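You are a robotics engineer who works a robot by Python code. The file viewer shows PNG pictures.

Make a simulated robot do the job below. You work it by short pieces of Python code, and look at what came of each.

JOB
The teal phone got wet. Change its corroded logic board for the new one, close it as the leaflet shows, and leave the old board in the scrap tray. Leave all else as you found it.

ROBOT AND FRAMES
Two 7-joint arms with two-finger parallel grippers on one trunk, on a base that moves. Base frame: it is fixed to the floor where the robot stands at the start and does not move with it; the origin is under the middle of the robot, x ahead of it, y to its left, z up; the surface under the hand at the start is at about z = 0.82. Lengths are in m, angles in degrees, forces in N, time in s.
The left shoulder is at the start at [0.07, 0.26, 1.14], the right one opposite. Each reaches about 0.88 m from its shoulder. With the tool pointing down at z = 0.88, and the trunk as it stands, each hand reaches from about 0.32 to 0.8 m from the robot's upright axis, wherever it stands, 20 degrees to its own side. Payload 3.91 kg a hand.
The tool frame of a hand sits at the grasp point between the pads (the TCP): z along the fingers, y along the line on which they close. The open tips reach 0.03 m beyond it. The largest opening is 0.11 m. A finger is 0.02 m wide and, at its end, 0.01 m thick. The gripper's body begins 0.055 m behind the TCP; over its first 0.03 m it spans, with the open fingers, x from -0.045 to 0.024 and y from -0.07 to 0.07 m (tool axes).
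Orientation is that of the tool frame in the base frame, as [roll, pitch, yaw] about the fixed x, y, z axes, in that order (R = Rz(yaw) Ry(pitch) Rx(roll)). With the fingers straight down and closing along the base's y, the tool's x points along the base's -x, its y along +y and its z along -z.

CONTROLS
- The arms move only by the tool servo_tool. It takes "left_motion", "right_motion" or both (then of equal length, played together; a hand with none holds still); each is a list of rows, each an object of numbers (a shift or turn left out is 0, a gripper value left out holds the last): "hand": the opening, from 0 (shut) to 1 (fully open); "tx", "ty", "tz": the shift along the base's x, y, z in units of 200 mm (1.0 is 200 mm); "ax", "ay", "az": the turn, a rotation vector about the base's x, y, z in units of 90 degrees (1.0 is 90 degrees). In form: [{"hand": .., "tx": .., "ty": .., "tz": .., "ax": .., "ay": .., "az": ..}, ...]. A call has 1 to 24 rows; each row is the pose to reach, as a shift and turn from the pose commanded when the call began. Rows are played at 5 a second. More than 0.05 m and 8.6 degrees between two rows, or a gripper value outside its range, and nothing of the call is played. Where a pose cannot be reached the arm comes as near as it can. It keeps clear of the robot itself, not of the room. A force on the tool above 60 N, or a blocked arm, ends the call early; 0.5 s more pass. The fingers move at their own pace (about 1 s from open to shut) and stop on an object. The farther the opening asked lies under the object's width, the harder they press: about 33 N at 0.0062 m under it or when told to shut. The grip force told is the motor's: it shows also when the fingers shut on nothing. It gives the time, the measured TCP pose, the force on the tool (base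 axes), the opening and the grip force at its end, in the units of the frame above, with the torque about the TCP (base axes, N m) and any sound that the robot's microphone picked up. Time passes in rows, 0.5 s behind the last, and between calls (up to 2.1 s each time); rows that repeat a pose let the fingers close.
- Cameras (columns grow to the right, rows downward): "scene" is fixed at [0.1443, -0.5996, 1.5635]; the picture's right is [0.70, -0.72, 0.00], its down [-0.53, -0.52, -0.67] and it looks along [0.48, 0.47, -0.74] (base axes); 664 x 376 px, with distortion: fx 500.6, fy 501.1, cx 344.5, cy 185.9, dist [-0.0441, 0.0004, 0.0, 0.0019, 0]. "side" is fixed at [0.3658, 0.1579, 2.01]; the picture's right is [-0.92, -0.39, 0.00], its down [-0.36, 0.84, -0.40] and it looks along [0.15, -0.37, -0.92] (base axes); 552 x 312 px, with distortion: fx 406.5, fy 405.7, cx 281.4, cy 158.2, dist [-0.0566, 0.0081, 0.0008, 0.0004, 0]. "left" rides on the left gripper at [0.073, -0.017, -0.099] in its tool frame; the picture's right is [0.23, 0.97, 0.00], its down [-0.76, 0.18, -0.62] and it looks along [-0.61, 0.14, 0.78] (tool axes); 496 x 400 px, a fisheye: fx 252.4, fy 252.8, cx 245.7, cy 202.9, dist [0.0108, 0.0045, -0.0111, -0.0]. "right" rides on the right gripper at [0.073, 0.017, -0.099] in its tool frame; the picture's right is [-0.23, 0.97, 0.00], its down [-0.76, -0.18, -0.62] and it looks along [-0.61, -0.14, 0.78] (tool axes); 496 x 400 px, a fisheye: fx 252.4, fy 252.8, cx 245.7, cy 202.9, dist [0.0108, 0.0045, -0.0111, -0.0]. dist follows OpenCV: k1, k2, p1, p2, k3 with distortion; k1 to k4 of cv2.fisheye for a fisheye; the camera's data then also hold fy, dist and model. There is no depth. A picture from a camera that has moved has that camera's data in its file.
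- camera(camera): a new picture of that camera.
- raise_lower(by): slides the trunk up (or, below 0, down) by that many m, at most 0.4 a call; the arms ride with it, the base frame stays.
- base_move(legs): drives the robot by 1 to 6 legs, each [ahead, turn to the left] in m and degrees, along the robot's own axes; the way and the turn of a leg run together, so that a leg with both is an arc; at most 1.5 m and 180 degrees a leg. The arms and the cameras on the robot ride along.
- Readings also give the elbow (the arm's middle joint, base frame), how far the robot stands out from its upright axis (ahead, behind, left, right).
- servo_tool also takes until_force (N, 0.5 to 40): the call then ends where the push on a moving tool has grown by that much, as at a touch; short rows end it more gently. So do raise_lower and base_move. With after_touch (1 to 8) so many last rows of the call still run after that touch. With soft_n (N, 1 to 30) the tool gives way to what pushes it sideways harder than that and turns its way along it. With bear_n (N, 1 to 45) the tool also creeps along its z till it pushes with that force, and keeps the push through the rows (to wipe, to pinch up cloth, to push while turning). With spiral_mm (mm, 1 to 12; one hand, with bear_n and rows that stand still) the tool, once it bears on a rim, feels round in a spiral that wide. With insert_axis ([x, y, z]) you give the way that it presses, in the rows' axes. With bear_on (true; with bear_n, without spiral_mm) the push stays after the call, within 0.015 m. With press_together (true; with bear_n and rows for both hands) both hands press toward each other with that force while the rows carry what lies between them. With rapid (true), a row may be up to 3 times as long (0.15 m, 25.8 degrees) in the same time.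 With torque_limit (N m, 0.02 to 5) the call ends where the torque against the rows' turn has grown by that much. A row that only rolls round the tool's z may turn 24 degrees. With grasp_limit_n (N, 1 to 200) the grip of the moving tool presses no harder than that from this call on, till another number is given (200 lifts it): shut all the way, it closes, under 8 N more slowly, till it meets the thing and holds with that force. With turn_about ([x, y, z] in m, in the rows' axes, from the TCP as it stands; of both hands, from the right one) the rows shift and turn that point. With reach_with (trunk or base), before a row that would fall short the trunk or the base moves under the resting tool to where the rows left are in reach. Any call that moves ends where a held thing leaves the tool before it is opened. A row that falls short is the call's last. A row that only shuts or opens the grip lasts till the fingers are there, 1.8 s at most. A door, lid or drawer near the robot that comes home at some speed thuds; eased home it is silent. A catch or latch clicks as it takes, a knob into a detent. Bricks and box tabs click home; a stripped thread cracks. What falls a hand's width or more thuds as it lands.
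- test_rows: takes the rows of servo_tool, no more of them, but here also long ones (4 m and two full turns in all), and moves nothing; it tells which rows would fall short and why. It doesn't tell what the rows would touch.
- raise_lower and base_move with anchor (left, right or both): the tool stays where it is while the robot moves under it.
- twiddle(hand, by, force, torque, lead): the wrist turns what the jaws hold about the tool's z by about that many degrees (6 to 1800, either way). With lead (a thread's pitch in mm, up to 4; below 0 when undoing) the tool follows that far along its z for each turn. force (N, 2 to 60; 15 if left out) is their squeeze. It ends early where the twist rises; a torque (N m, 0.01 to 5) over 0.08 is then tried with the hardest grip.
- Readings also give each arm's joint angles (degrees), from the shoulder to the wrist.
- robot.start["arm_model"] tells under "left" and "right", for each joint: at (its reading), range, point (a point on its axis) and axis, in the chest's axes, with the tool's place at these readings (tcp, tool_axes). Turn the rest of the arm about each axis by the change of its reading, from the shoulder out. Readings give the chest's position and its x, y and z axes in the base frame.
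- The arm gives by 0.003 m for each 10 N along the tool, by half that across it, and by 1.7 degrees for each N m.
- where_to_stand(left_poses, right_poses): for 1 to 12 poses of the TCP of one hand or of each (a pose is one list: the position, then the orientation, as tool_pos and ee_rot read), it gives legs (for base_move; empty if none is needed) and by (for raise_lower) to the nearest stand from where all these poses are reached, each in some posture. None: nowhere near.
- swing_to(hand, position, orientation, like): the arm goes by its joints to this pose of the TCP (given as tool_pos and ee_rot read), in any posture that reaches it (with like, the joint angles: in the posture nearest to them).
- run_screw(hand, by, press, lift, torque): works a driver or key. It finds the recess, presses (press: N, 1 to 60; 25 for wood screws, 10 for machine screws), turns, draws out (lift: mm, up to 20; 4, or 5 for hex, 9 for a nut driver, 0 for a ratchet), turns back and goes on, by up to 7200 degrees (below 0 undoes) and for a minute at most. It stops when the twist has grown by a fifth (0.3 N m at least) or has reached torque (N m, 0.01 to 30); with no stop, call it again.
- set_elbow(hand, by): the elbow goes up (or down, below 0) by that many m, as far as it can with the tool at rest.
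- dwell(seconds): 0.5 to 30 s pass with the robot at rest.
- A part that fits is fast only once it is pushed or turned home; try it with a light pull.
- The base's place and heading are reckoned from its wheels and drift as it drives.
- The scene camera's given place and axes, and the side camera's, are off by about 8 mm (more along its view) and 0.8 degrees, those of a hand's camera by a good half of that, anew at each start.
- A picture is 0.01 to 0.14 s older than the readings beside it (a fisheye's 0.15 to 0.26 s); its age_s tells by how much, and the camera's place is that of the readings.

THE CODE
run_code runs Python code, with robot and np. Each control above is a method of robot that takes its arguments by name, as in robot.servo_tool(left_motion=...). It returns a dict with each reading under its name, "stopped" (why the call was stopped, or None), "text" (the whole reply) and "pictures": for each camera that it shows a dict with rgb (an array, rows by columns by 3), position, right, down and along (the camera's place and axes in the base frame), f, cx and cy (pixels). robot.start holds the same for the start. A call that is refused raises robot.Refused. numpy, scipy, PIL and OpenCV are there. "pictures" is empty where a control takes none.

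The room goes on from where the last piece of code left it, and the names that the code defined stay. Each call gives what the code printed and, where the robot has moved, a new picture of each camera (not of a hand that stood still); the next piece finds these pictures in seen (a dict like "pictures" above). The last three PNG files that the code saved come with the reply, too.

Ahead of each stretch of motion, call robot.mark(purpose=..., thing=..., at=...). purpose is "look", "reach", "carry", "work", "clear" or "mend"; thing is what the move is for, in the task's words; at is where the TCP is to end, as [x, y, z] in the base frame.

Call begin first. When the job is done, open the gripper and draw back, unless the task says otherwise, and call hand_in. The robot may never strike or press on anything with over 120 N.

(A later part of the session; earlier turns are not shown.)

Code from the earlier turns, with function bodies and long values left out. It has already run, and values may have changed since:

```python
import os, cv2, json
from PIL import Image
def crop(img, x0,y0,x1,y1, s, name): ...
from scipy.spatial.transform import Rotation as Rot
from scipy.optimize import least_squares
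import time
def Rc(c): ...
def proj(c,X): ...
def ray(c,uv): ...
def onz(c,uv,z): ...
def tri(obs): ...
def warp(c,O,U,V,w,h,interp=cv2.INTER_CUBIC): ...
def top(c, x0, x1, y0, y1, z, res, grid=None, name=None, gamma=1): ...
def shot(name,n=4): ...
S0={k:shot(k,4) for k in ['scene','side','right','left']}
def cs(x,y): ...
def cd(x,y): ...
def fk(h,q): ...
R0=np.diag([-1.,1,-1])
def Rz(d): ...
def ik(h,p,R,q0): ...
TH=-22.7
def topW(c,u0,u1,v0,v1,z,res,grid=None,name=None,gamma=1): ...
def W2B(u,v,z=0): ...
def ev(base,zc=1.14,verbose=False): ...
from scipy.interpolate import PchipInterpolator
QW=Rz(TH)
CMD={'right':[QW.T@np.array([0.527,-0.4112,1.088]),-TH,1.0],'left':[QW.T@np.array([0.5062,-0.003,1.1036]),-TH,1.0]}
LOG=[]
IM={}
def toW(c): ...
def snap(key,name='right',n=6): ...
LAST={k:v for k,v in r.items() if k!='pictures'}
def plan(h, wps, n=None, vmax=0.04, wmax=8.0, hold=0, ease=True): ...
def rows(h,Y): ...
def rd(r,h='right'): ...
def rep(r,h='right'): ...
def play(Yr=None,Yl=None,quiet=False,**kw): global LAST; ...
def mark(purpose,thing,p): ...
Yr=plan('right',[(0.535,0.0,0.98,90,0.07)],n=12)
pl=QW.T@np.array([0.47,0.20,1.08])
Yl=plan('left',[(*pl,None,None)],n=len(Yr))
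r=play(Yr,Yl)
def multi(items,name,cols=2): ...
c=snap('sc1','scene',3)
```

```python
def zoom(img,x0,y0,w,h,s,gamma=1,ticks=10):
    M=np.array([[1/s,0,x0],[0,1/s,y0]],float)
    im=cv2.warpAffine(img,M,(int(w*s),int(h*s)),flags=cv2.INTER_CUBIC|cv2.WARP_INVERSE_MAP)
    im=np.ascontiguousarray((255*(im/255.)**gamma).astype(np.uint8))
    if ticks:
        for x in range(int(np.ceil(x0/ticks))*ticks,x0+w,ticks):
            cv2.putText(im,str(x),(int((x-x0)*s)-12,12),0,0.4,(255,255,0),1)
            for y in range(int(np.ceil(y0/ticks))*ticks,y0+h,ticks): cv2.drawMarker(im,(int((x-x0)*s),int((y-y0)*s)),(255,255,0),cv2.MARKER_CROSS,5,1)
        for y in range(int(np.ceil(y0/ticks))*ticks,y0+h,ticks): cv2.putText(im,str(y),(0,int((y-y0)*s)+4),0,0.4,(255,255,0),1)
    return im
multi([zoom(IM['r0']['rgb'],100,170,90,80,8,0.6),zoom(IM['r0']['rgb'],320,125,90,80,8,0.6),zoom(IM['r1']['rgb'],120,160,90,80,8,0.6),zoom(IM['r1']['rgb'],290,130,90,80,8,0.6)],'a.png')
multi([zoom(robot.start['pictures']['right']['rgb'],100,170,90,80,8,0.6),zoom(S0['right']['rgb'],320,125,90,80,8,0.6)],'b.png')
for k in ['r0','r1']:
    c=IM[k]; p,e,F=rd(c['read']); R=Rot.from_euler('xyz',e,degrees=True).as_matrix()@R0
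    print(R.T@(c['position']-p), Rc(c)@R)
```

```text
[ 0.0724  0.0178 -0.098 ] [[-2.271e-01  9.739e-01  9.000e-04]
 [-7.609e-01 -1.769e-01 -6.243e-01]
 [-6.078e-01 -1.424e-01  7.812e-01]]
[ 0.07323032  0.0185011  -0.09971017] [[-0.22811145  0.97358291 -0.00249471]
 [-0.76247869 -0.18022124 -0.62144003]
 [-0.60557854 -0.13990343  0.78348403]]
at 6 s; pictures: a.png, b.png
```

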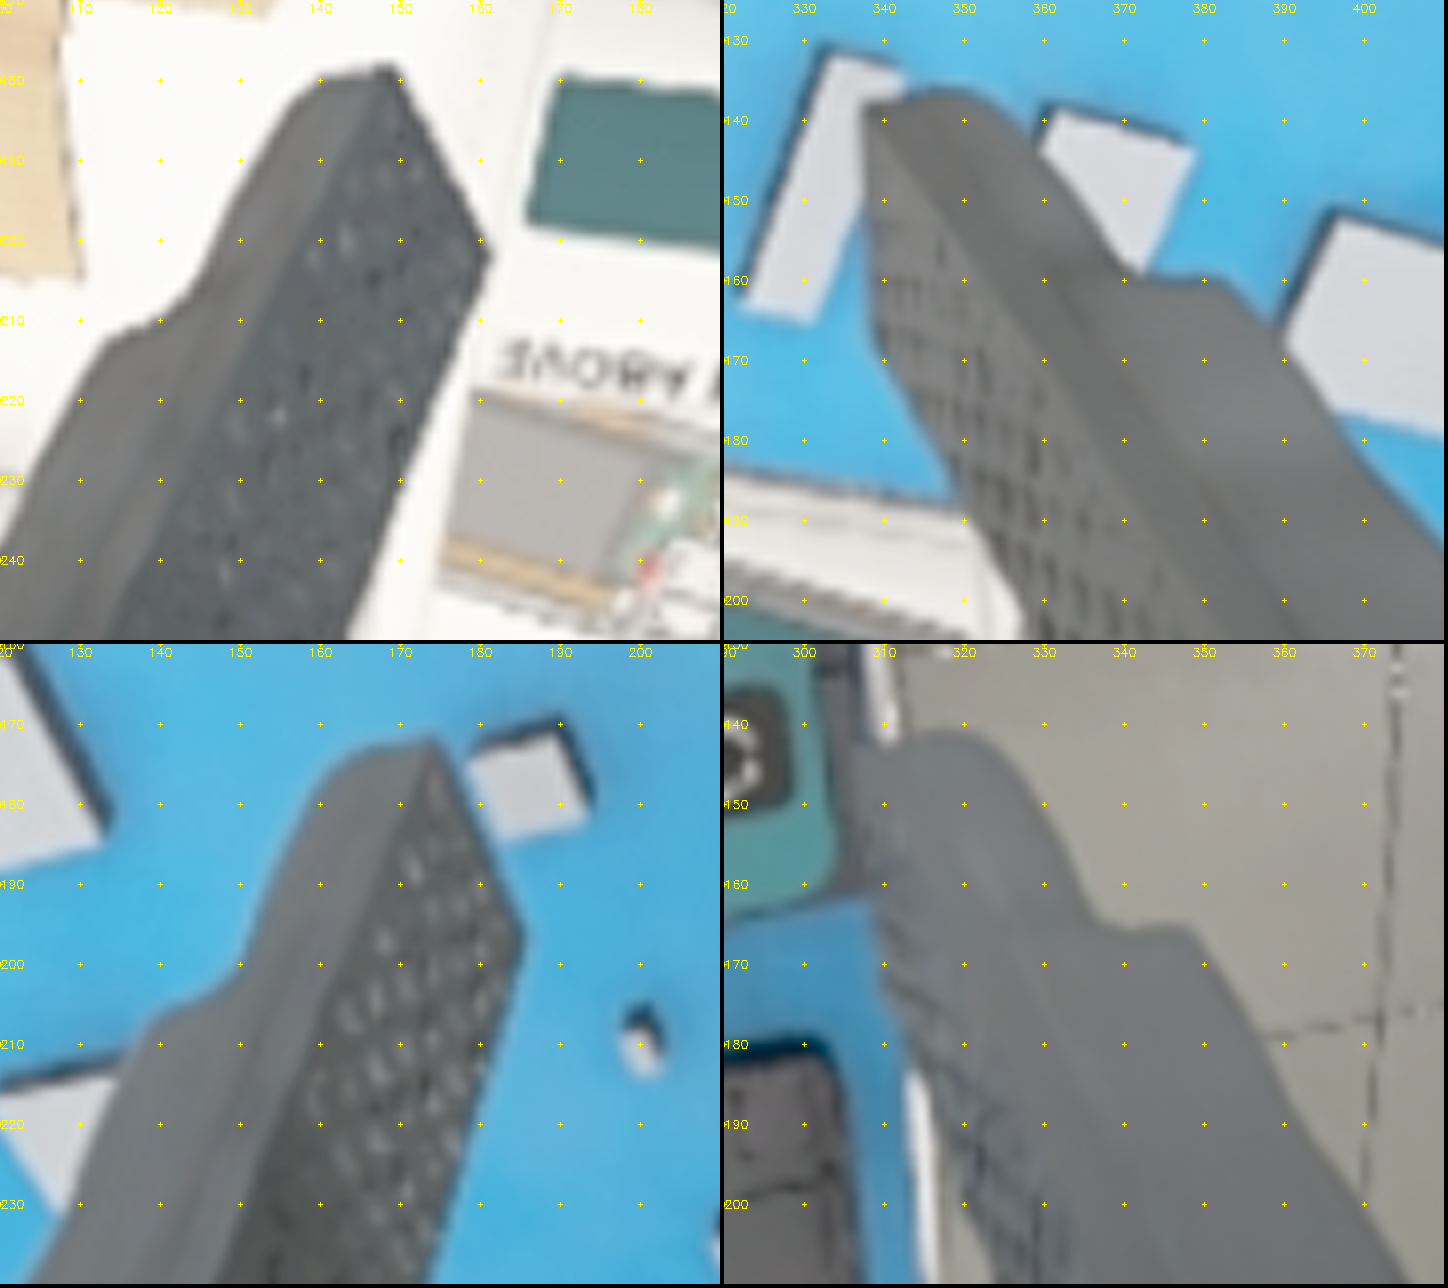

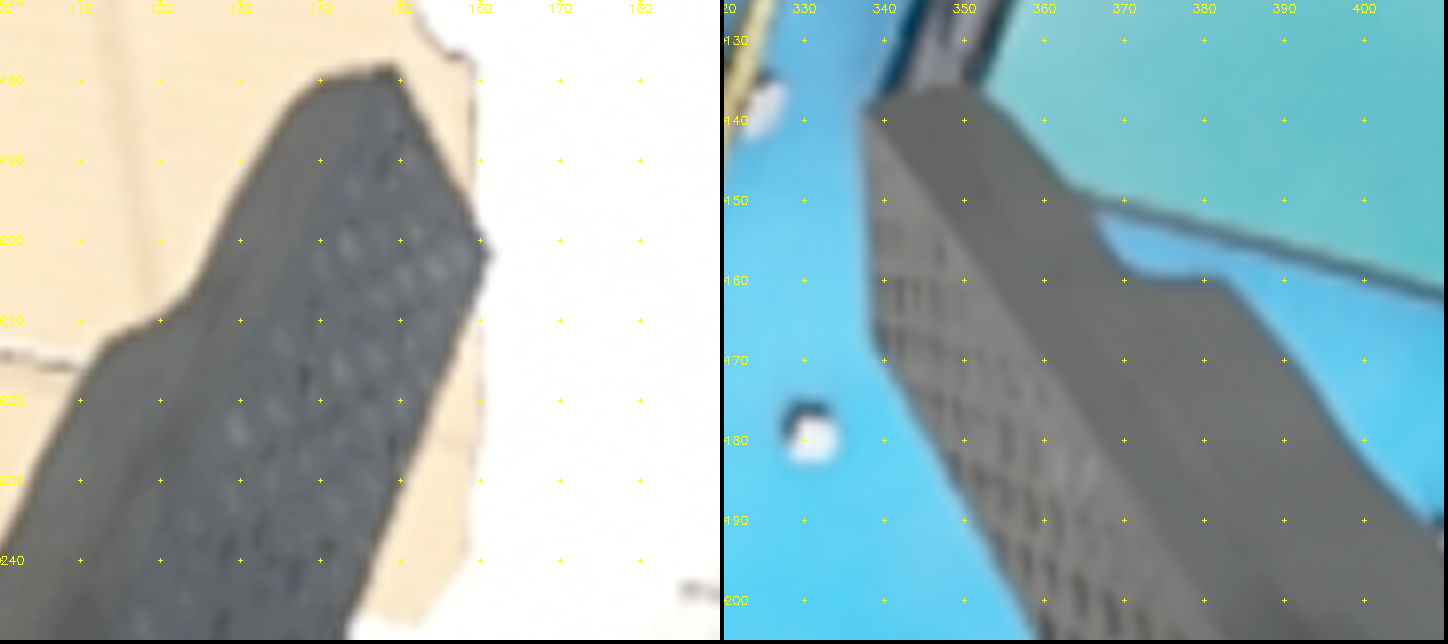

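```python
from scipy.ndimage import map_coordinates, gaussian_filter1d
Rn=np.array([[-0.2274,0.9738,0],[-0.7610,-0.1777,-0.6240],[-0.6077,-0.1419,0.7814]]); Rn=Rot.from_matrix(Rn).as_matrix()
tn=np.array([0.073,0.017,-0.099])
INTR={k:IM['r1'][k] for k in ['f','fy','cx','cy','dist','model']}
def mkcam(pos,R,rgb=None):
    c=dict(INTR); c.update(position=pos,right=R[0],down=R[1],along=R[2],rgb=rgb); return c
def camT(he,rgb=None): return mkcam(tn+he[:3]/1000, Rn@Rot.from_rotvec(np.radians(he[3:6])).as_matrix().T,rgb)
obs=[((1,-0.055),(149.4,177.7)),((-1,-0.055),(161.5,202.2)),((1,0.055),(337.0,137.7)),((-1,0.055),(338.3,167.5)),((1,-0.035),(174.3,171.5)),((-1,-0.035),(185.7,196.5))]
def f(x):
    c=camT(x); return np.r_[np.concatenate([proj(c,[s*x[6]/2000,y,0.03])-np.array(uv) for (s,y),uv in obs])/0.3, x[:3]/4,x[3:6]/0.45]
s=least_squares(f,np.r_[np.zeros(6),20]); print(s.x.round(2), (s.fun[:12]*0.3).round(2)); he0=s.x
def edges(c,A,B,n=None,rng=2.5,chan=None,sign=0,minstr=6,m=0.12):
    # subpixel edge points near the projected segment A-B ; returns t, uv, normal, strength
    A=np.array(A,float);B=np.array(B,float)
    L=np.linalg.norm(proj(c,A)-proj(c,B))
    if L>3000: return np.zeros(0),np.zeros((0,2)),np.zeros((0,2)),np.zeros(0)
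    n=n or int(np.clip(L/2.0,2,30)); mm=min(0.4,max(m*0,2.0/max(L,1e-3))) if m is None else max(m,min(0.35,1.8/max(L,1e-3)))
    t=np.linspace(mm,1-mm,n); X=A+t[:,None]*(B-A); p=proj(c,X); d=proj(c,X+(B-A)*1e-3)-p
    d/=np.linalg.norm(d,axis=1)[:,None]+1e-12; nn=np.stack([-d[:,1],d[:,0]],1)
    o=np.arange(-rng-1,rng+1.01,0.1); img=c['rgb'].astype(np.float32)
    prof=0
    for a in (-0.7,0,0.7):
        Pp=(p[:,None]+o[None,:,None]*nn[:,None]+a*d[:,None]).astype(np.float32)
        prof=prof+cv2.remap(img,Pp[...,0],Pp[...,1],cv2.INTER_CUBIC)/3
    g=gaussian_filter1d(prof,4,axis=1,order=1)*10
    if chan is None: G=np.linalg.norm(g,axis=2)/np.sqrt(3)
    else:
        G=g@np.array(chan,float); G=np.abs(G) if sign==0 else G*sign
    Gi=G[:,10:-10]; k=Gi.argmax(1); ok=(k>0)&(k<Gi.shape[1]-1); k=k+10; i=np.arange(n)
    a,b,c_=G[i,k-1],G[i,k],G[i,k+1]; off=o[k]+0.1*0.5*(a-c_)/(a-2*b+c_-1e-9)
    ok&=(b>minstr)&(p[:,0]>4)&(p[:,0]<img.shape[1]-5)&(p[:,1]>4)&(p[:,1]<img.shape[0]-5)
    return t[ok],(p+off[:,None]*nn)[ok],nn[ok],b[ok]
FIM=[(IM['r0']['rgb'],0.11),(S0['right']['rgb'],0.11),(IM['r1']['rgb'],0.07)]
def fsegs(g,w):
    S=[]
    for sy in (-1,1):
        S.append(([w/2,sy*g/2,0.03],[-w/2,sy*g/2,0.03])); S.append(([-w/2,sy*g/2,0.03],[-w/2,sy*g/2,-0.015]))
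        S.append(([w/2,sy*g/2,0.03],[w/2,sy*(g/2+0.0045),0.03]))
    return S
def fmeas(x):
    E=[]
    for im,g in FIM:
        c=camT(x,im)
        for j,(A,B) in enumerate(fsegs(g,x[6]/1000)):
            t,uv,nn,st=edges(c,A,B,rng=1.5,minstr=15); 
            if len(t): E.append((g,j,t,uv,nn))
    return E
def fres(x,E):
    c=camT(x); out=[]
    for g,j,t,uv,nn in E:
        A,B=map(np.array,fsegs(g,x[6]/1000)[j]); out.append(((proj(c,A+t[:,None]*(B-A))-uv)*nn).sum(1))
    return out
x=he0.copy()
for it in range(3):
    E=fmeas(x); s=least_squares(lambda x:np.r_[np.concatenate(fres(x,E))/0.3,x[:3]/4,x[3:6]/0.45],x,loss='soft_l1'); x=s.x
    print(x.round(2))
print(np.sqrt(np.diag(np.linalg.inv(s.jac.T@s.jac))).round(2))
for e,r_ in zip(E,fres(x,E)): print(e[0],e[1],len(r_),r_.mean().round(2),r_.std().round(2))
HE=x.copy()
```

```text
[-3.79  8.6   9.9   1.86  0.39  1.32 18.56] [-2.24  0.69 -1.44 -0.17 -0.64  0.17  0.02  0.09  1.78 -0.49  2.28 -0.27]
[-1.22  6.27 12.26  1.   -1.22  0.9  18.06]
[-3.31  4.31 10.83  0.35 -0.07  0.5  18.43]
[-3.69  3.49 10.48  0.09  0.16  0.3  18.48]
[0.39 0.29 0.28 0.09 0.21 0.08 0.11]
0.11 2 3 -0.02 0.13
0.11 3 13 -0.07 0.29
0.11 4 27 -0.15 0.38
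0.11 5 4 0.02 0.18
0.11 2 3 -0.08 0.07
0.11 3 14 0.03 0.06
0.11 4 30 0.07 0.15
0.11 5 1 0.16 0.0
0.07 0 13 0.05 0.32
0.07 1 30 -0.0 0.14
0.07 2 3 0.17 0.09
0.07 3 1 0.8 0.0
0.07 4 9 -0.4 0.88
at 6 s; pictures: none, as the robot has not moved
```

```python
def f(x):
    c=camT(x); return np.r_[np.concatenate([proj(c,[s*x[6]/2000,y+np.sign(y)*x[8]/1000,x[7]/1000])-np.array(uv) for (s,y),uv in obs])/0.3, x[:3]/4,x[3:6]/0.45]
s=least_squares(f,np.r_[np.zeros(6),20,30,0]); print(s.x.round(2), (s.fun[:12]*0.3).round(2))
print(np.sqrt(np.diag(np.linalg.inv(s.jac.T@s.jac))).round(2))
c=camT(np.zeros(6))
for (s_,y),uv in obs:
    print(s_,y,[(onz(c,uv,z)*1000).round(1) for z in (0.03,0.025,0.02)])
```

```text
[ 9.39  4.92  0.   -0.14  0.44  0.2  21.97 43.13  9.14] [-0.33  0.03  0.1  -0.24  0.    0.23  0.01 -0.23  0.04 -0.17  0.18  0.33]
[1.44 1.16 4.   0.33 0.4  0.2  0.34 4.45 0.73]
1 -0.055 [array([  6.5, -61.4,  30. ]), array([  9.1, -58.3,  25. ]), array([ 11.7, -55.3,  20. ])]
-1 -0.055 [array([-13.8, -61.8,  30. ]), array([-10.4, -58.7,  25. ]), array([ -7. , -55.7,  20. ])]
1 0.055 [array([ 7.3, 55.4, 30. ]), array([ 9.8, 53.9, 25. ]), array([12.4, 52.4, 20. ])]
-1 0.055 [array([-13.2,  55.5,  30. ]), array([-9.8, 54. , 25. ]), array([-6.5, 52.5, 20. ])]
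1 -0.035 [array([  6.5, -43.4,  30. ]), array([  9.1, -41.1,  25. ]), array([ 11.7, -38.7,  20. ])]
-1 -0.035 [array([-13.2, -43.4,  30. ]), array([ -9.9, -41. ,  25. ]), array([ -6.5, -38.7,  20. ])]
at 6 s; pictures: none, as the robot has not moved
```

```python
c=camT(np.zeros(6))
for uv in [(307.5,143),(309,170.5)]: print([(onz(c,uv,z)*1000).round(1) for z in (0.03,0.025,0.02)])
ims=[]
for k in ['r0','r1']:
    c=camT(np.zeros(6),IM[k]['rgb'])
    im=warp(c,[0.02,-0.08,0.025],[0,0.0001,0],[-0.0001,0,0],1600,400); im=np.ascontiguousarray((255*(im/255.)**0.6).astype(np.uint8))
    for y in range(-70,80,10):
        cv2.putText(im,str(y),((y+80)*10-8,12),0,0.4,(255,255,0),1)
        for x in (-10,0,10): cv2.drawMarker(im,((y+80)*10,(20-x)*10),(255,255,0),cv2.MARKER_CROSS,7,1)
    ims.append(im)
multi(ims,'a.png',1)
```

```text
[array([ 7. , 37.6, 30. ]), array([ 9.6, 36.8, 25. ]), array([12.1, 36. , 20. ])]
[array([-11.6,  36.7,  30. ]), array([-8.3, 36. , 25. ]), array([-5. , 35.2, 20. ])]
at 6 s; pictures: a.png
```

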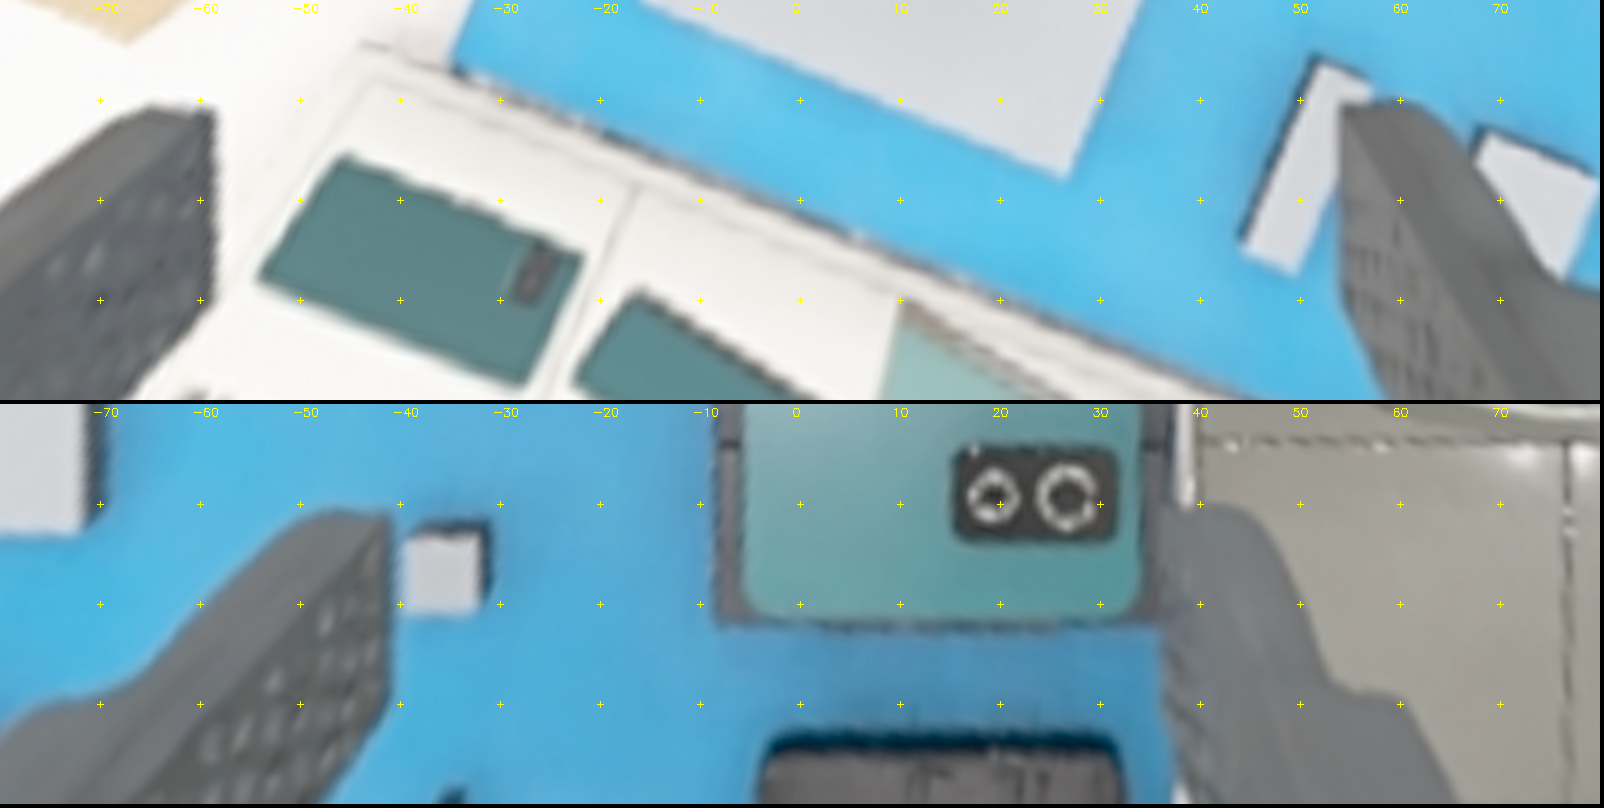

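```python
Y=plan('right',[(0.504,0.042,0.893,90,0.042)],n=6,hold=1)
mark('reach','camera glass of the teal phone',Y[-1])
r=play(Y)
c=snap('r2')
def tipview(k,z=0.025,he=None,res=0.0001,hw=0.05,hh=0.03,gamma=0.7):
    c=camT(np.zeros(6) if he is None else he,IM[k]['rgb'])
    w=int(2*hw/res);h=int(2*hh/res)
    im=warp(c,[hh,-hw,z],[0,res,0],[-res,0,0],w,h); im=np.ascontiguousarray((255*(im/255.)**gamma).astype(np.uint8))
    for y in np.arange(-0.1,0.1001,0.01):
        q=int(round((y+hw)/res)); cv2.putText(im,'%d'%round(y*1000),(q-8,12),0,0.4,(255,255,0),1)
        for x in np.arange(-0.1,0.1001,0.01): cv2.drawMarker(im,(q,int(round((hh-x)/res))),(255,255,0),cv2.MARKER_CROSS,5,1)
    return im
Image.fromarray(tipview('r2')).save('a.png')
Image.fromarray(c['rgb']).resize((1488,1200),Image.LANCZOS).save('b.png')
print(c['position'])
```

```text
r t 7.9 W [506.2  43.6 892.1] cmd [504.  42. 893.] 90.0 rot [-0.1  0.3 89.8] F [ 0.6  0.1 -0.3] T [0.02, 0.01, 0.01] gap 0.0421 grip 0.1 stop None
   > right joints allow a turn about the tool's z of: [30.0, -300.0]
[ 0.48866346 -0.02853196  0.9914    ]
at 8 s; pictures: scene, right, side, a.png, b.png
```

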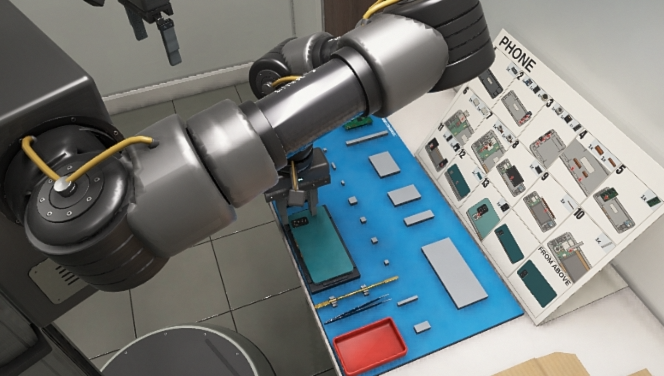

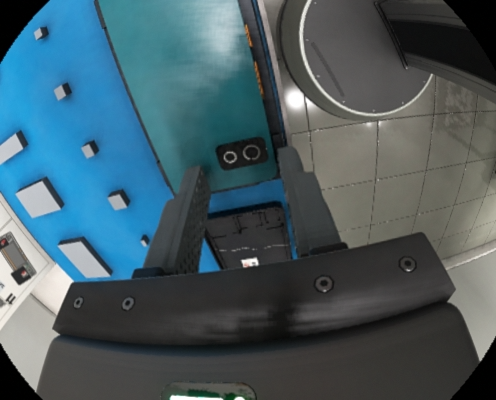

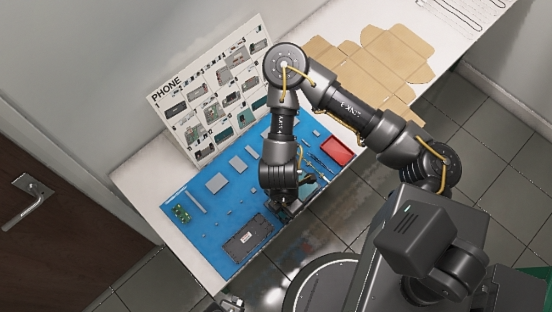

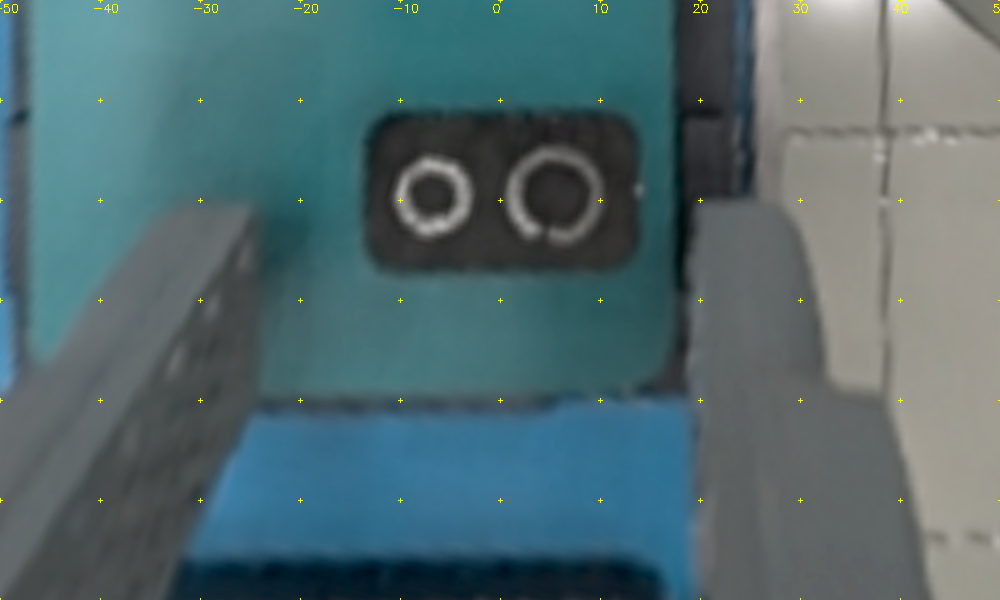

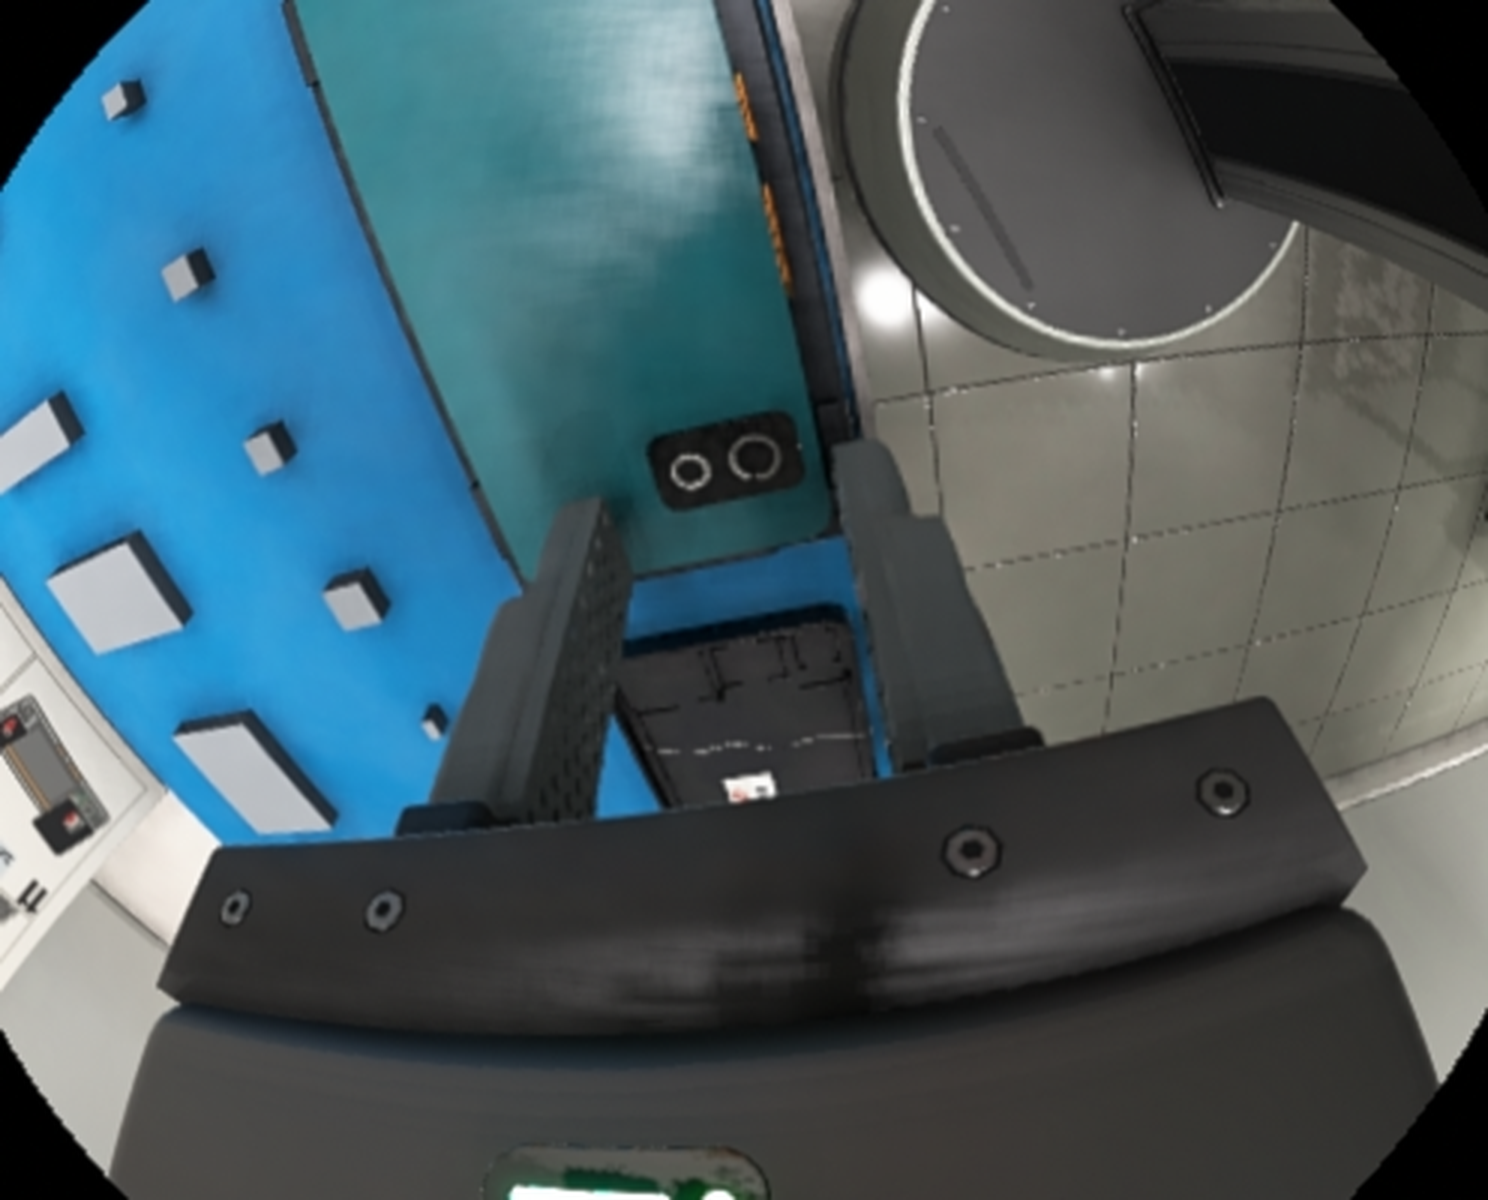

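```python
ZT=0.025
def fsegs(g,w):
    S=[]
    for sy in (-1,1):
        S.append(([w/2,sy*g/2,ZT],[-w/2,sy*g/2,ZT])); S.append(([-w/2,sy*g/2,ZT],[-w/2,sy*g/2,-0.015]))
        S.append(([w/2,sy*g/2,ZT],[w/2,sy*(g/2+0.0045),ZT]))
    return S
FIM=[(IM['r0']['rgb'],0.11),(S0['right']['rgb'],0.11),(IM['r2']['rgb'],0.0423)]
x=np.array([-1,2.1,2,0,0,0,19.3])
for it in range(3):
    E=fmeas(x); E=[e for e in E if not(e[0]<0.05 and e[1] in (3,4))]
    s=least_squares(lambda x:np.r_[np.concatenate(fres(x,E))/0.3,x[:3]/4,x[3:6]/0.45],x,loss='soft_l1'); x=s.x
    print(x.round(2))
print(np.sqrt(np.diag(np.linalg.inv(s.jac.T@s.jac))).round(2))
for e,r_ in zip(E,fres(x,E)): print(e[0],e[1],len(r_),r_.mean().round(2),r_.std().round(2))
HE=x.copy(); FE=E
def pose_of(k):
    p,yaw,g=IM[k]['cmd']; d=DP.get(k,np.zeros(6))
    return p+d[:3]/1000, Rot.from_rotvec(np.radians(d[3:])).as_matrix()@Rz(yaw)@R0
def cam_at(p,R,he,rgb=None):
    c=camT(he); return mkcam(p+R@c['position'],Rc(c)@R.T,rgb)
DP={}
def C(k): return cam_at(*pose_of(k),HE,IM[k]['rgb'])
multi([top(C(k),0.47,0.80,-0.26,0.30,0.835,0.0007,0.05) for k in ['r0','r1','r2']],'a.png',2)
```

```text
[-1.53  2.61  2.28  0.08  0.04  0.38 19.07]
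[-1.55  2.7   2.3   0.1   0.05  0.4  19.08]
[-1.55  2.7   2.3   0.1   0.05  0.4  19.07]
[0.36 0.29 0.26 0.08 0.19 0.08 0.1 ]
0.11 0 13 -0.01 0.11
0.11 1 25 0.03 0.13
0.11 2 3 0.14 0.11
0.11 3 13 -0.03 0.28
0.11 4 23 -0.1 0.33
0.11 5 3 -0.23 0.18
0.11 0 13 0.06 0.15
0.11 1 25 0.03 0.1
0.11 2 3 -0.06 0.07
0.11 3 14 0.06 0.06
0.11 4 25 0.02 0.16
0.11 5 1 -0.1 0.0
0.0423 1 15 -0.22 0.22
0.0423 5 4 0.22 0.09
at 8 s; pictures: a.png
```

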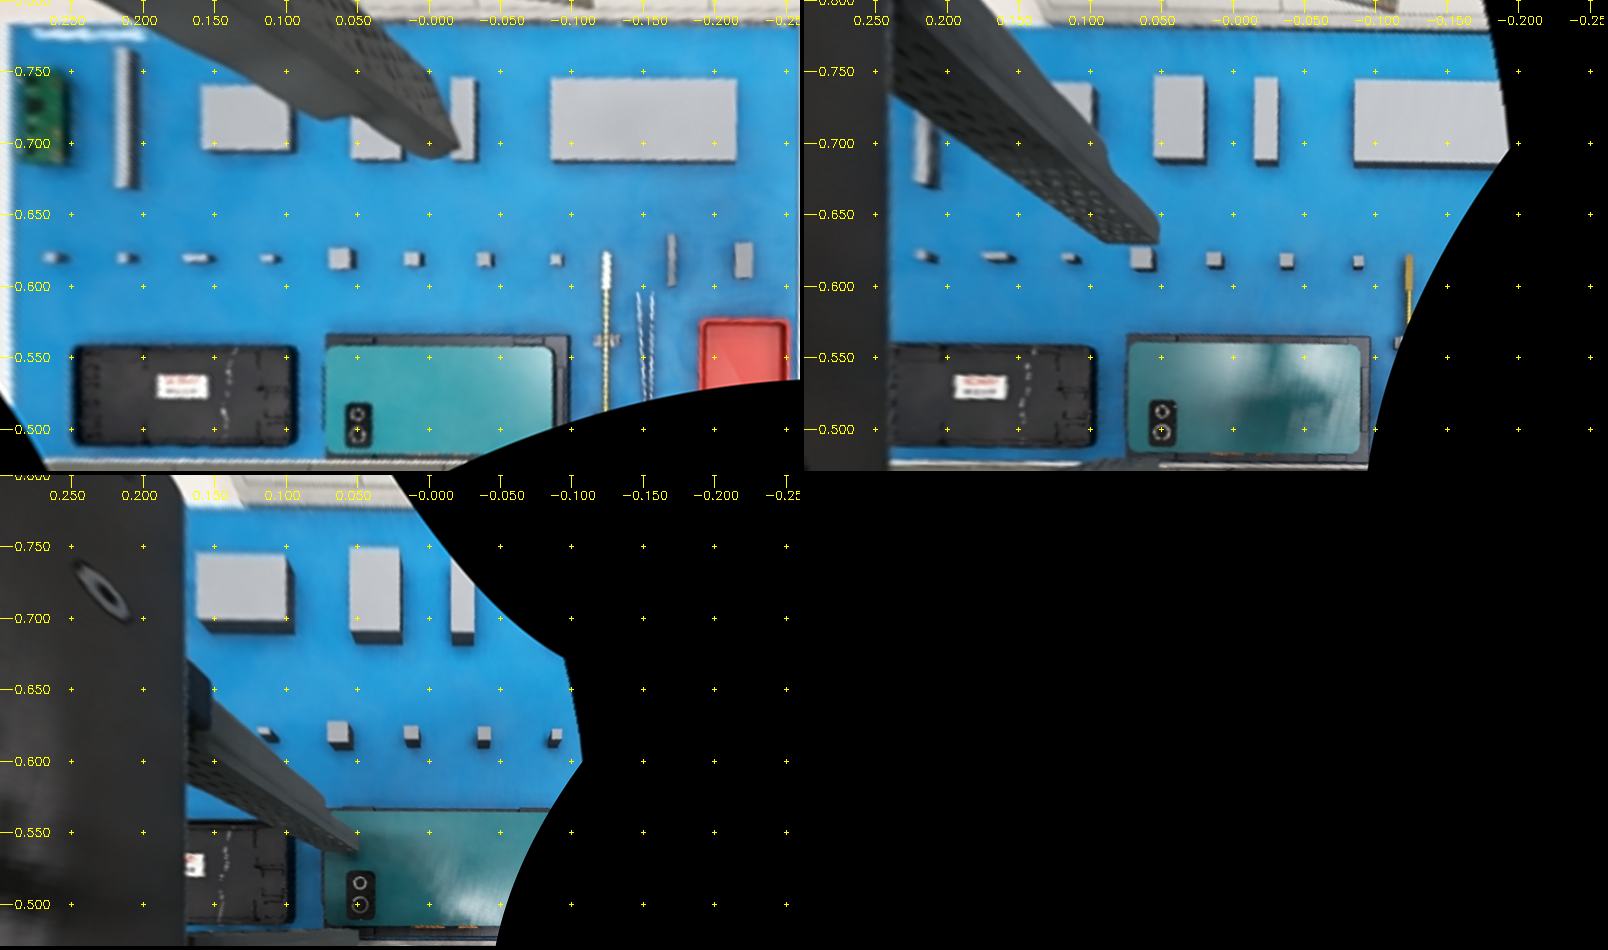

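```python
# rectangles: uc,vc,du,dv,z (mm), yaw(deg)
RECT={'R_cover':[717,-150,56,130,837,0],'R_low':[717.5,-23,57,16,837,0],'R_up':[718,37.5,58,35,837,0],'R_batt':[719.5,129,45,60,837,0],'R_flex':[718,214,95,8,837,0],
 's4':[619,62,14,14,837,0],'s3':[619,12,10,10,837,0],'s2':[619,-38,9,9,837,0],'s1':[619,-88,7,7,837,0],'R_brk':[618,-170,35,6,837,0],'R_glass':[618,-220,24,12,837,0],'t3':[619.5,163,5,16,837,0],
 'back':[522,-12,74,154,850,0],'glass':[505,41,31,18,851.5,0]}
RECT={k:np.array(v,float) for k,v in RECT.items()}
RESTS=[k for k in RECT if k not in('back','glass')]
KIND={k:((1,0,0),0.0) for k in RESTS}; KIND['back']=(None,0.12); KIND['glass']=((0,-0.5,-0.5),0.2)
VALID={}   # landmark -> set of image keys, or missing for all
def corners(r):
    Q=Rz(r[5]); return [(np.array([r[0],r[1],r[4]])+Q@np.array([a*r[2]/2,b*r[3]/2,0]))/1000 for a,b in ((1,1),(1,-1),(-1,-1),(-1,1))]
def handmask(gap,held=None):
    c=camT(HE); M=np.zeros((400,496),np.uint8)
    cv2.fillPoly(M,[np.array([[70,280],[160,274],[260,262],[345,245],[425,229],[460,290],[496,400],[0,400],[50,330]],np.int32)],1)
    for sy in(-1,1):
        for (xw,y1,z0,z1) in ((0.0105,0.011,-0.06,ZT),(0.0115,0.018,-0.06,0.003),(0.02,0.022,-0.06,-0.04)):
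            Pp=np.array([[a*xw,sy*(gap/2+b),z] for a in(-1,1) for b in(0,y1) for z in np.linspace(z0,z1,5)])
            cv2.fillConvexPoly(M,cv2.convexHull(proj(c,Pp).round().astype(np.int32)),1)
    if held is not None:
        x0,x1,y0,y1=held; Pp=np.array([[a,b,z] for a in np.linspace(x0,x1,7) for b in np.linspace(y0,y1,7) for z in (ZT-0.005,ZT+0.004)])
        cv2.fillConvexPoly(M,cv2.convexHull(proj(c,Pp).round().astype(np.int32)),1)
    yy,xx=np.mgrid[:400,:496]; M[np.hypot(xx-245.7,yy-202.9)>268]=1
    return cv2.dilate(M,np.ones((7,7),np.uint8))>0
def meas(k,names,rng=2.0):
    c=C(k); M=handmask(IM[k]['read']['right_finger_gap'],IM[k].get('held')); E=[]
    for nm in names:
        if nm in VALID and not VALID[nm](k): continue
        cs_=corners(RECT[nm]); ctr=proj(c,np.mean(cs_,0))
        for j in range(4):
            A,B=cs_[j],cs_[(j+1)%4]
            if SKIP.get(nm) and j in SKIP[nm]: continue
            pa,pb=proj(c,A),proj(c,B)
            if min(pa[0],pb[0])<-900:
                ts=np.linspace(0,1,21); ok=proj(c,A+ts[:,None]*(B-A))[:,0]>-900
                if ok.sum()<4: continue
                t0,t1=ts[ok][0],ts[ok][-1]
            else: t0,t1=0,1
            A2,B2=A+t0*(B-A),A+t1*(B-A)
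            mid=(A2+B2)/2; inw=proj(c,mid+0.01*(np.mean(cs_,0)-(A+B)/2))-proj(c,mid); d=proj(c,mid+0.01*(B-A))-proj(c,mid)
            sg=np.sign(-d[1]*inw[0]+d[0]*inw[1]); ch,m=KIND[nm]
            t,uv,nn,st=edges(c,A2,B2,rng=rng,chan=ch,sign=sg if ch else 0,minstr=12,m=m)
            if len(t)==0: continue
            ok=~M[uv[:,1].round().astype(int),uv[:,0].round().astype(int)]
            if ok.any(): E.append((k,nm,j,(t0+t*(t1-t0))[ok],uv[ok],nn[ok]*sg))
    return E
SKIP={}; SIG={'r0':(2.5,0.2),'r1':(1.0,0.2)}; BIAS=[0.0]
def eres(E,cams,rect,bias):
    out=[]; cc={}
    for k,nm,j,t,uv,nn in E:
        if nm not in cc: cc[nm]=corners(rect[nm])
        A,B=cc[nm][j],cc[nm][(j+1)%4]
        out.append(((proj(cams[k],A+t[:,None]*(B-A))-uv)*nn).sum(1)-(bias if nm in RESTS else 0))
    return out
def BA(keys,names,free,rng=2.0,fithe=True,verbose=True,extra=None):
    global HE
    E=sum([meas(k,names,rng) for k in keys],[])
    fr=[n for n in free if n in RESTS]; fo=[n for n in free if n not in RESTS]
    x0=np.r_[HE,BIAS[0],RECT['s4'][4],RECT['s4'][5],np.concatenate([DP.get(k,np.zeros(6)) for k in keys]),*[RECT[n][:4] for n in fr],*[RECT[n] for n in fo]]
    def unpack(x):
        he=x[:7] if fithe else HE; i=10; dp={}; rect=dict(RECT)
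        for k in keys: dp[k]=x[i:i+6]; i+=6
        for n in fr: rect[n]=np.r_[x[i:i+4],x[8],x[9]]; i+=4
        for n in fo: rect[n]=x[i:i+6]; i+=6
        cams={}
        for k in keys:
            p,yaw,g=IM[k]['cmd']; cams[k]=cam_at(p+dp[k][:3]/1000,Rot.from_rotvec(np.radians(dp[k][3:])).as_matrix()@Rz(yaw)@R0,he)
        return he,dp,rect,cams
    def f(x):
        he,dp,rect,cams=unpack(x)
        r=[np.concatenate(eres(E,cams,rect,x[7] if fr else BIAS[0]))/0.35]
        if fithe: r+=[np.concatenate(fres(he,FE))/0.35,he[:3]/4,he[3:6]/0.45]
        for k in keys: sp,sr=SIG.get(k,(0.6,0.12)); r+=[dp[k][:3]/sp,dp[k][3:]/sr]
        r+=[(x-x0)/20,[x[7]/0.3]]
        return np.concatenate(r)
    s=least_squares(f,x0,loss='soft_l1',max_nfev=15); he,dp,rect,cams=unpack(s.x)
    HE=np.array(he); DP.update(dp); RECT.update(rect)
    if fr: BIAS[0]=s.x[7]
    if verbose:
        print('HE',HE.round(2),'bias',round(BIAS[0],2))
        R_=eres(E,cams,rect,BIAS[0])
        for k in keys:
            a=np.concatenate([r for e,r in zip(E,R_) if e[0]==k]+[np.zeros(0)]); print(k,DP[k].round(2),len(a),'mad',np.median(np.abs(a)).round(2))
        for n in free: print(n,RECT[n].round(2))
    return E
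def overlay(k,names,s=3):
    c=C(k); im=np.ascontiguousarray(cv2.resize(c['rgb'],None,fx=s,fy=s,interpolation=cv2.INTER_CUBIC))
    for nm in names:
        cs_=corners(RECT[nm])
        for j in range(4):
            p=proj(c,cs_[j]+np.linspace(0,1,12)[:,None]*(cs_[(j+1)%4]-cs_[j])); p=p[p[:,0]>-900]
            if len(p)>1: cv2.polylines(im,[(((p+.5)*s-.5)*16).astype(np.int32)],False,(255,0,0),1,cv2.LINE_AA,4)
    return im
t0=time.time()
K=['r0','r1','r2']
BA(K,list(RECT),list(RECT),rng=4,verbose=False); BA(K,list(RECT),list(RECT),rng=2.5,verbose=False); E=BA(K,list(RECT),list(RECT),rng=1.5)
print(time.time()-t0)
Image.fromarray(overlay('r2',list(RECT))[:900]).save('a.png')
```

```text
HE [-2.300e+00  2.380e+00  1.710e+00  1.000e-02  4.600e-01  3.300e-01
  1.919e+01] bias 0.18
r0 [-0.95  3.66 -1.79 -0.12  0.03  0.05] 364 mad 0.1
r1 [ 0.67 -1.08  1.15 -0.02  0.78  0.62] 391 mad 0.11
r2 [-0.14  0.16 -0.2  -0.16  0.11 -0.14] 334 mad 0.08
R_cover [ 7.1083e+02 -1.4810e+02  5.4830e+01  1.2654e+02  8.4023e+02 -1.0000e-02]
R_low [ 7.1075e+02 -2.4290e+01  5.4880e+01  1.5380e+01  8.4023e+02 -1.0000e-02]
R_up [ 7.1078e+02  3.4840e+01  5.4840e+01  3.3310e+01  8.4023e+02 -1.0000e-02]
R_batt [ 7.1111e+02  1.2371e+02  4.3210e+01  5.9130e+01  8.4023e+02 -1.0000e-02]
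R_flex [ 7.1108e+02  2.0770e+02  9.4770e+01  7.4500e+00  8.4023e+02 -1.0000e-02]
s4 [ 6.1523e+02  5.9960e+01  1.3500e+01  1.3610e+01  8.4023e+02 -1.0000e-02]
s3 [ 6.1515e+02  1.0500e+01  8.6000e+00  9.5200e+00  8.4023e+02 -1.0000e-02]
s2 [ 6.1502e+02 -3.8950e+01  8.5800e+00  8.5100e+00  8.4023e+02 -1.0000e-02]
s1 [ 6.1526e+02 -8.8730e+01  6.6000e+00  6.3900e+00  8.4023e+02 -1.0000e-02]
R_brk [ 6.1455e+02 -1.6744e+02  3.4480e+01  4.1800e+00  8.4023e+02 -1.0000e-02]
R_glass [ 6.1463e+02 -2.1709e+02  2.3050e+01  1.1380e+01  8.4023e+02 -1.0000e-02]
t3 [ 6.1518e+02  1.5876e+02  4.0500e+00  1.5230e+01  8.4023e+02 -1.0000e-02]
back [ 5.1997e+02 -1.4490e+01  7.0960e+01  1.5052e+02  8.5617e+02  1.3000e-01]
glass [ 5.0327e+02  3.8000e+01  3.0170e+01  1.7910e+01  8.5405e+02 -5.0000e-02]
35.263822078704834
at 8 s; pictures: a.png
```

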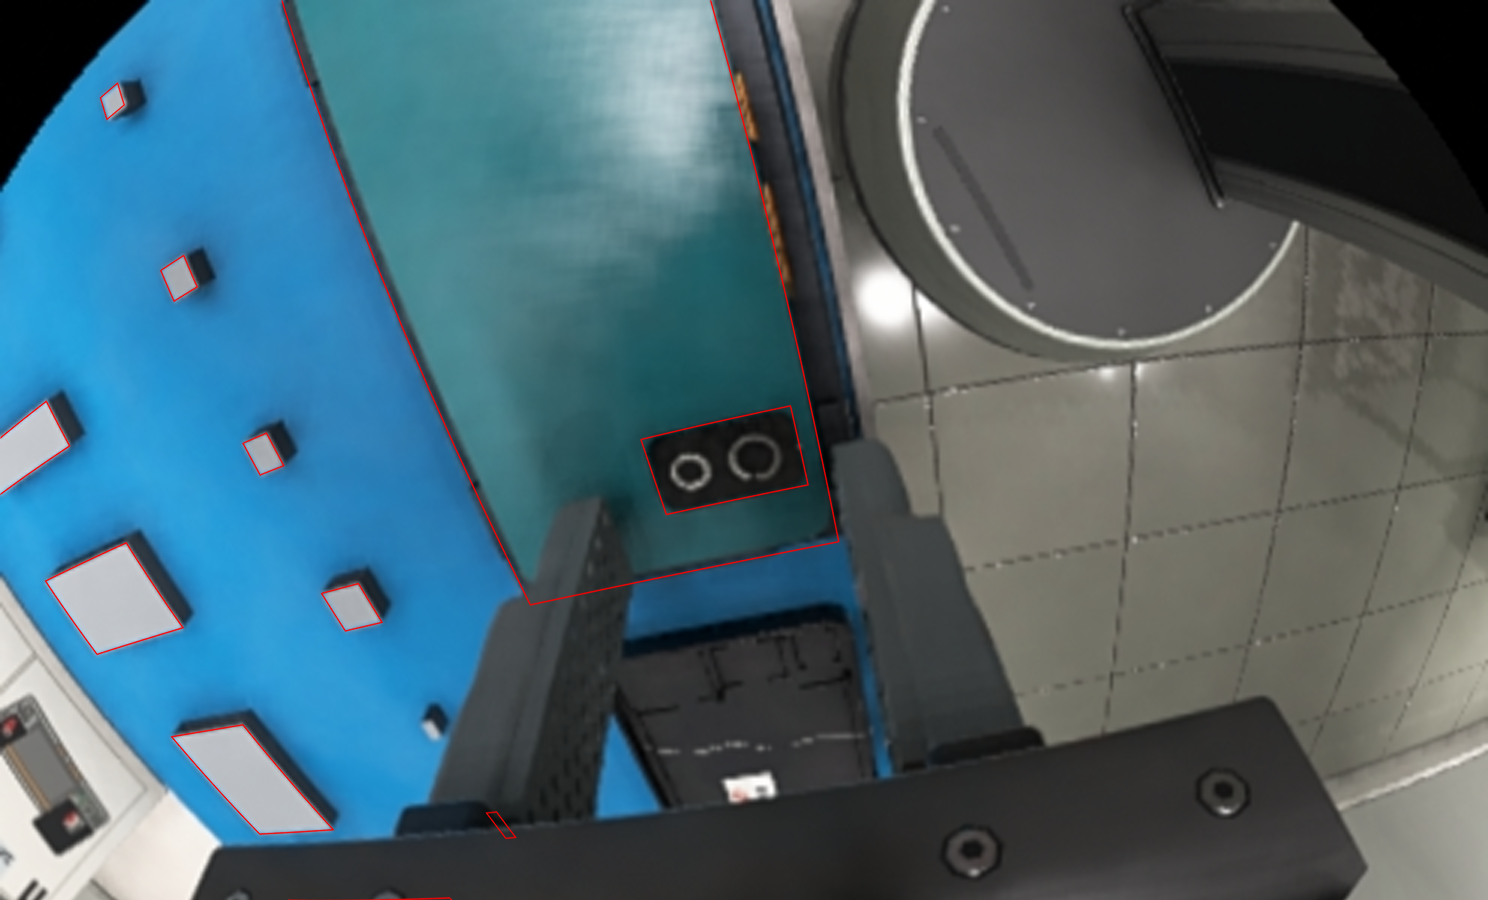

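```python
np.set_printoptions(suppress=True,linewidth=160)
def line(a,b,step):
    a=np.array(a,float);b=np.array(b,float); n=max(1,int(np.ceil(np.linalg.norm((b-a)[:3])/step-1e-6))); return a+np.linspace(0,1,n+1)[1:,None]*(b-a)
def cur(h='right'): return np.r_[CMD[h][0],CMD[h][1],CMD[h][2]*0.11]
a=[0.5033,0.0388,0.885,90,0.038]
Y=np.vstack([line(cur(),a,0.004),line(a,[0.5033,0.0388,0.870,90,0.038],0.001)])
mark('reach','camera glass of the teal phone',[0.5033,0.0388,0.878])
r=play(Y,until_force=2.5)
print(r['text'])
c=snap('r3'); print(c['position'])
Image.fromarray(tipview('r3',he=HE)).save('a.png')
```

```text
r t 10.8 W [506.   40.4 877.4] cmd [503.3  38.8 870. ] 90.0 rot [-0.1  0.3 89.8] F [0.5 0.4 0. ] T [-0.01, -0.01, -0.01] gap 0.0379 grip 0.0 stop stopped in row 12 (right hand): the force on the tool changed by as much as was asked; the commanded pose now lies on the row's line, as far along as the tool got
   > right joints allow a turn about the tool's z of: [40.0, -300.0]
   > stopped in row 12 (right hand): the force on the tool changed by as much as was asked; the commanded pose now lies on the row's line, as far along as the tool got
time_s: 10.8
left_tool_pos: [0.4708, 0.1999, 1.079]
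left_ee_rot: [-179.9, -0.2, 179.9]
left_wrist_force: [0.8, -1.0, -0.3]
left_ft_torque: [0.0, 0.02, 0.0]
left_finger_gap: 0.1099
left_gripper_force: 0.1
left_joint angles: [125.5, 32.5, -101.7, 143.5, -70.1, 23.9, -157.9]
left_elbow: [0.4699, 0.437, 1.3996]
right_tool_pos: [0.4824, -0.158, 0.8774]
right_ee_rot: [-179.9, -0.3, -112.9]
right_wrist_force: [0.6, 0.2, 0.0]
right_ft_torque: [-0.01, -0.01, -0.01]
right_finger_gap: 0.0379
right_gripper_force: 0.0
right_joint angles: [100.9, 16.5, -123.4, 132.4, -60.3, -11.5, 132.6]
right_elbow: [0.5583, -0.344, 1.2609]
right joints allow a turn about the tool's z of: [40.0, -300.0]
trunk travel left (down, up): [-0.72, 0.22]
robot x, y, heading: [0.1216, -0.0025, 0.1]
stands out: [0.502, 0.284, 0.509, 0.423]
chest position: [0.12, -0.0005, 1.2101]
chest axes: [[1.0, -0.0002, -0.0001], [0.0002, 1.0, 0.0], [0.0001, 0.0, 1.0]]
stopped in row 12 (right hand): the force on the tool changed by as much as was asked; the commanded pose now lies on the row's line, as far along as the tool got
[ 0.48816906 -0.03253265  0.9778    ]
at 11 s; pictures: scene, right, side, a.png
```

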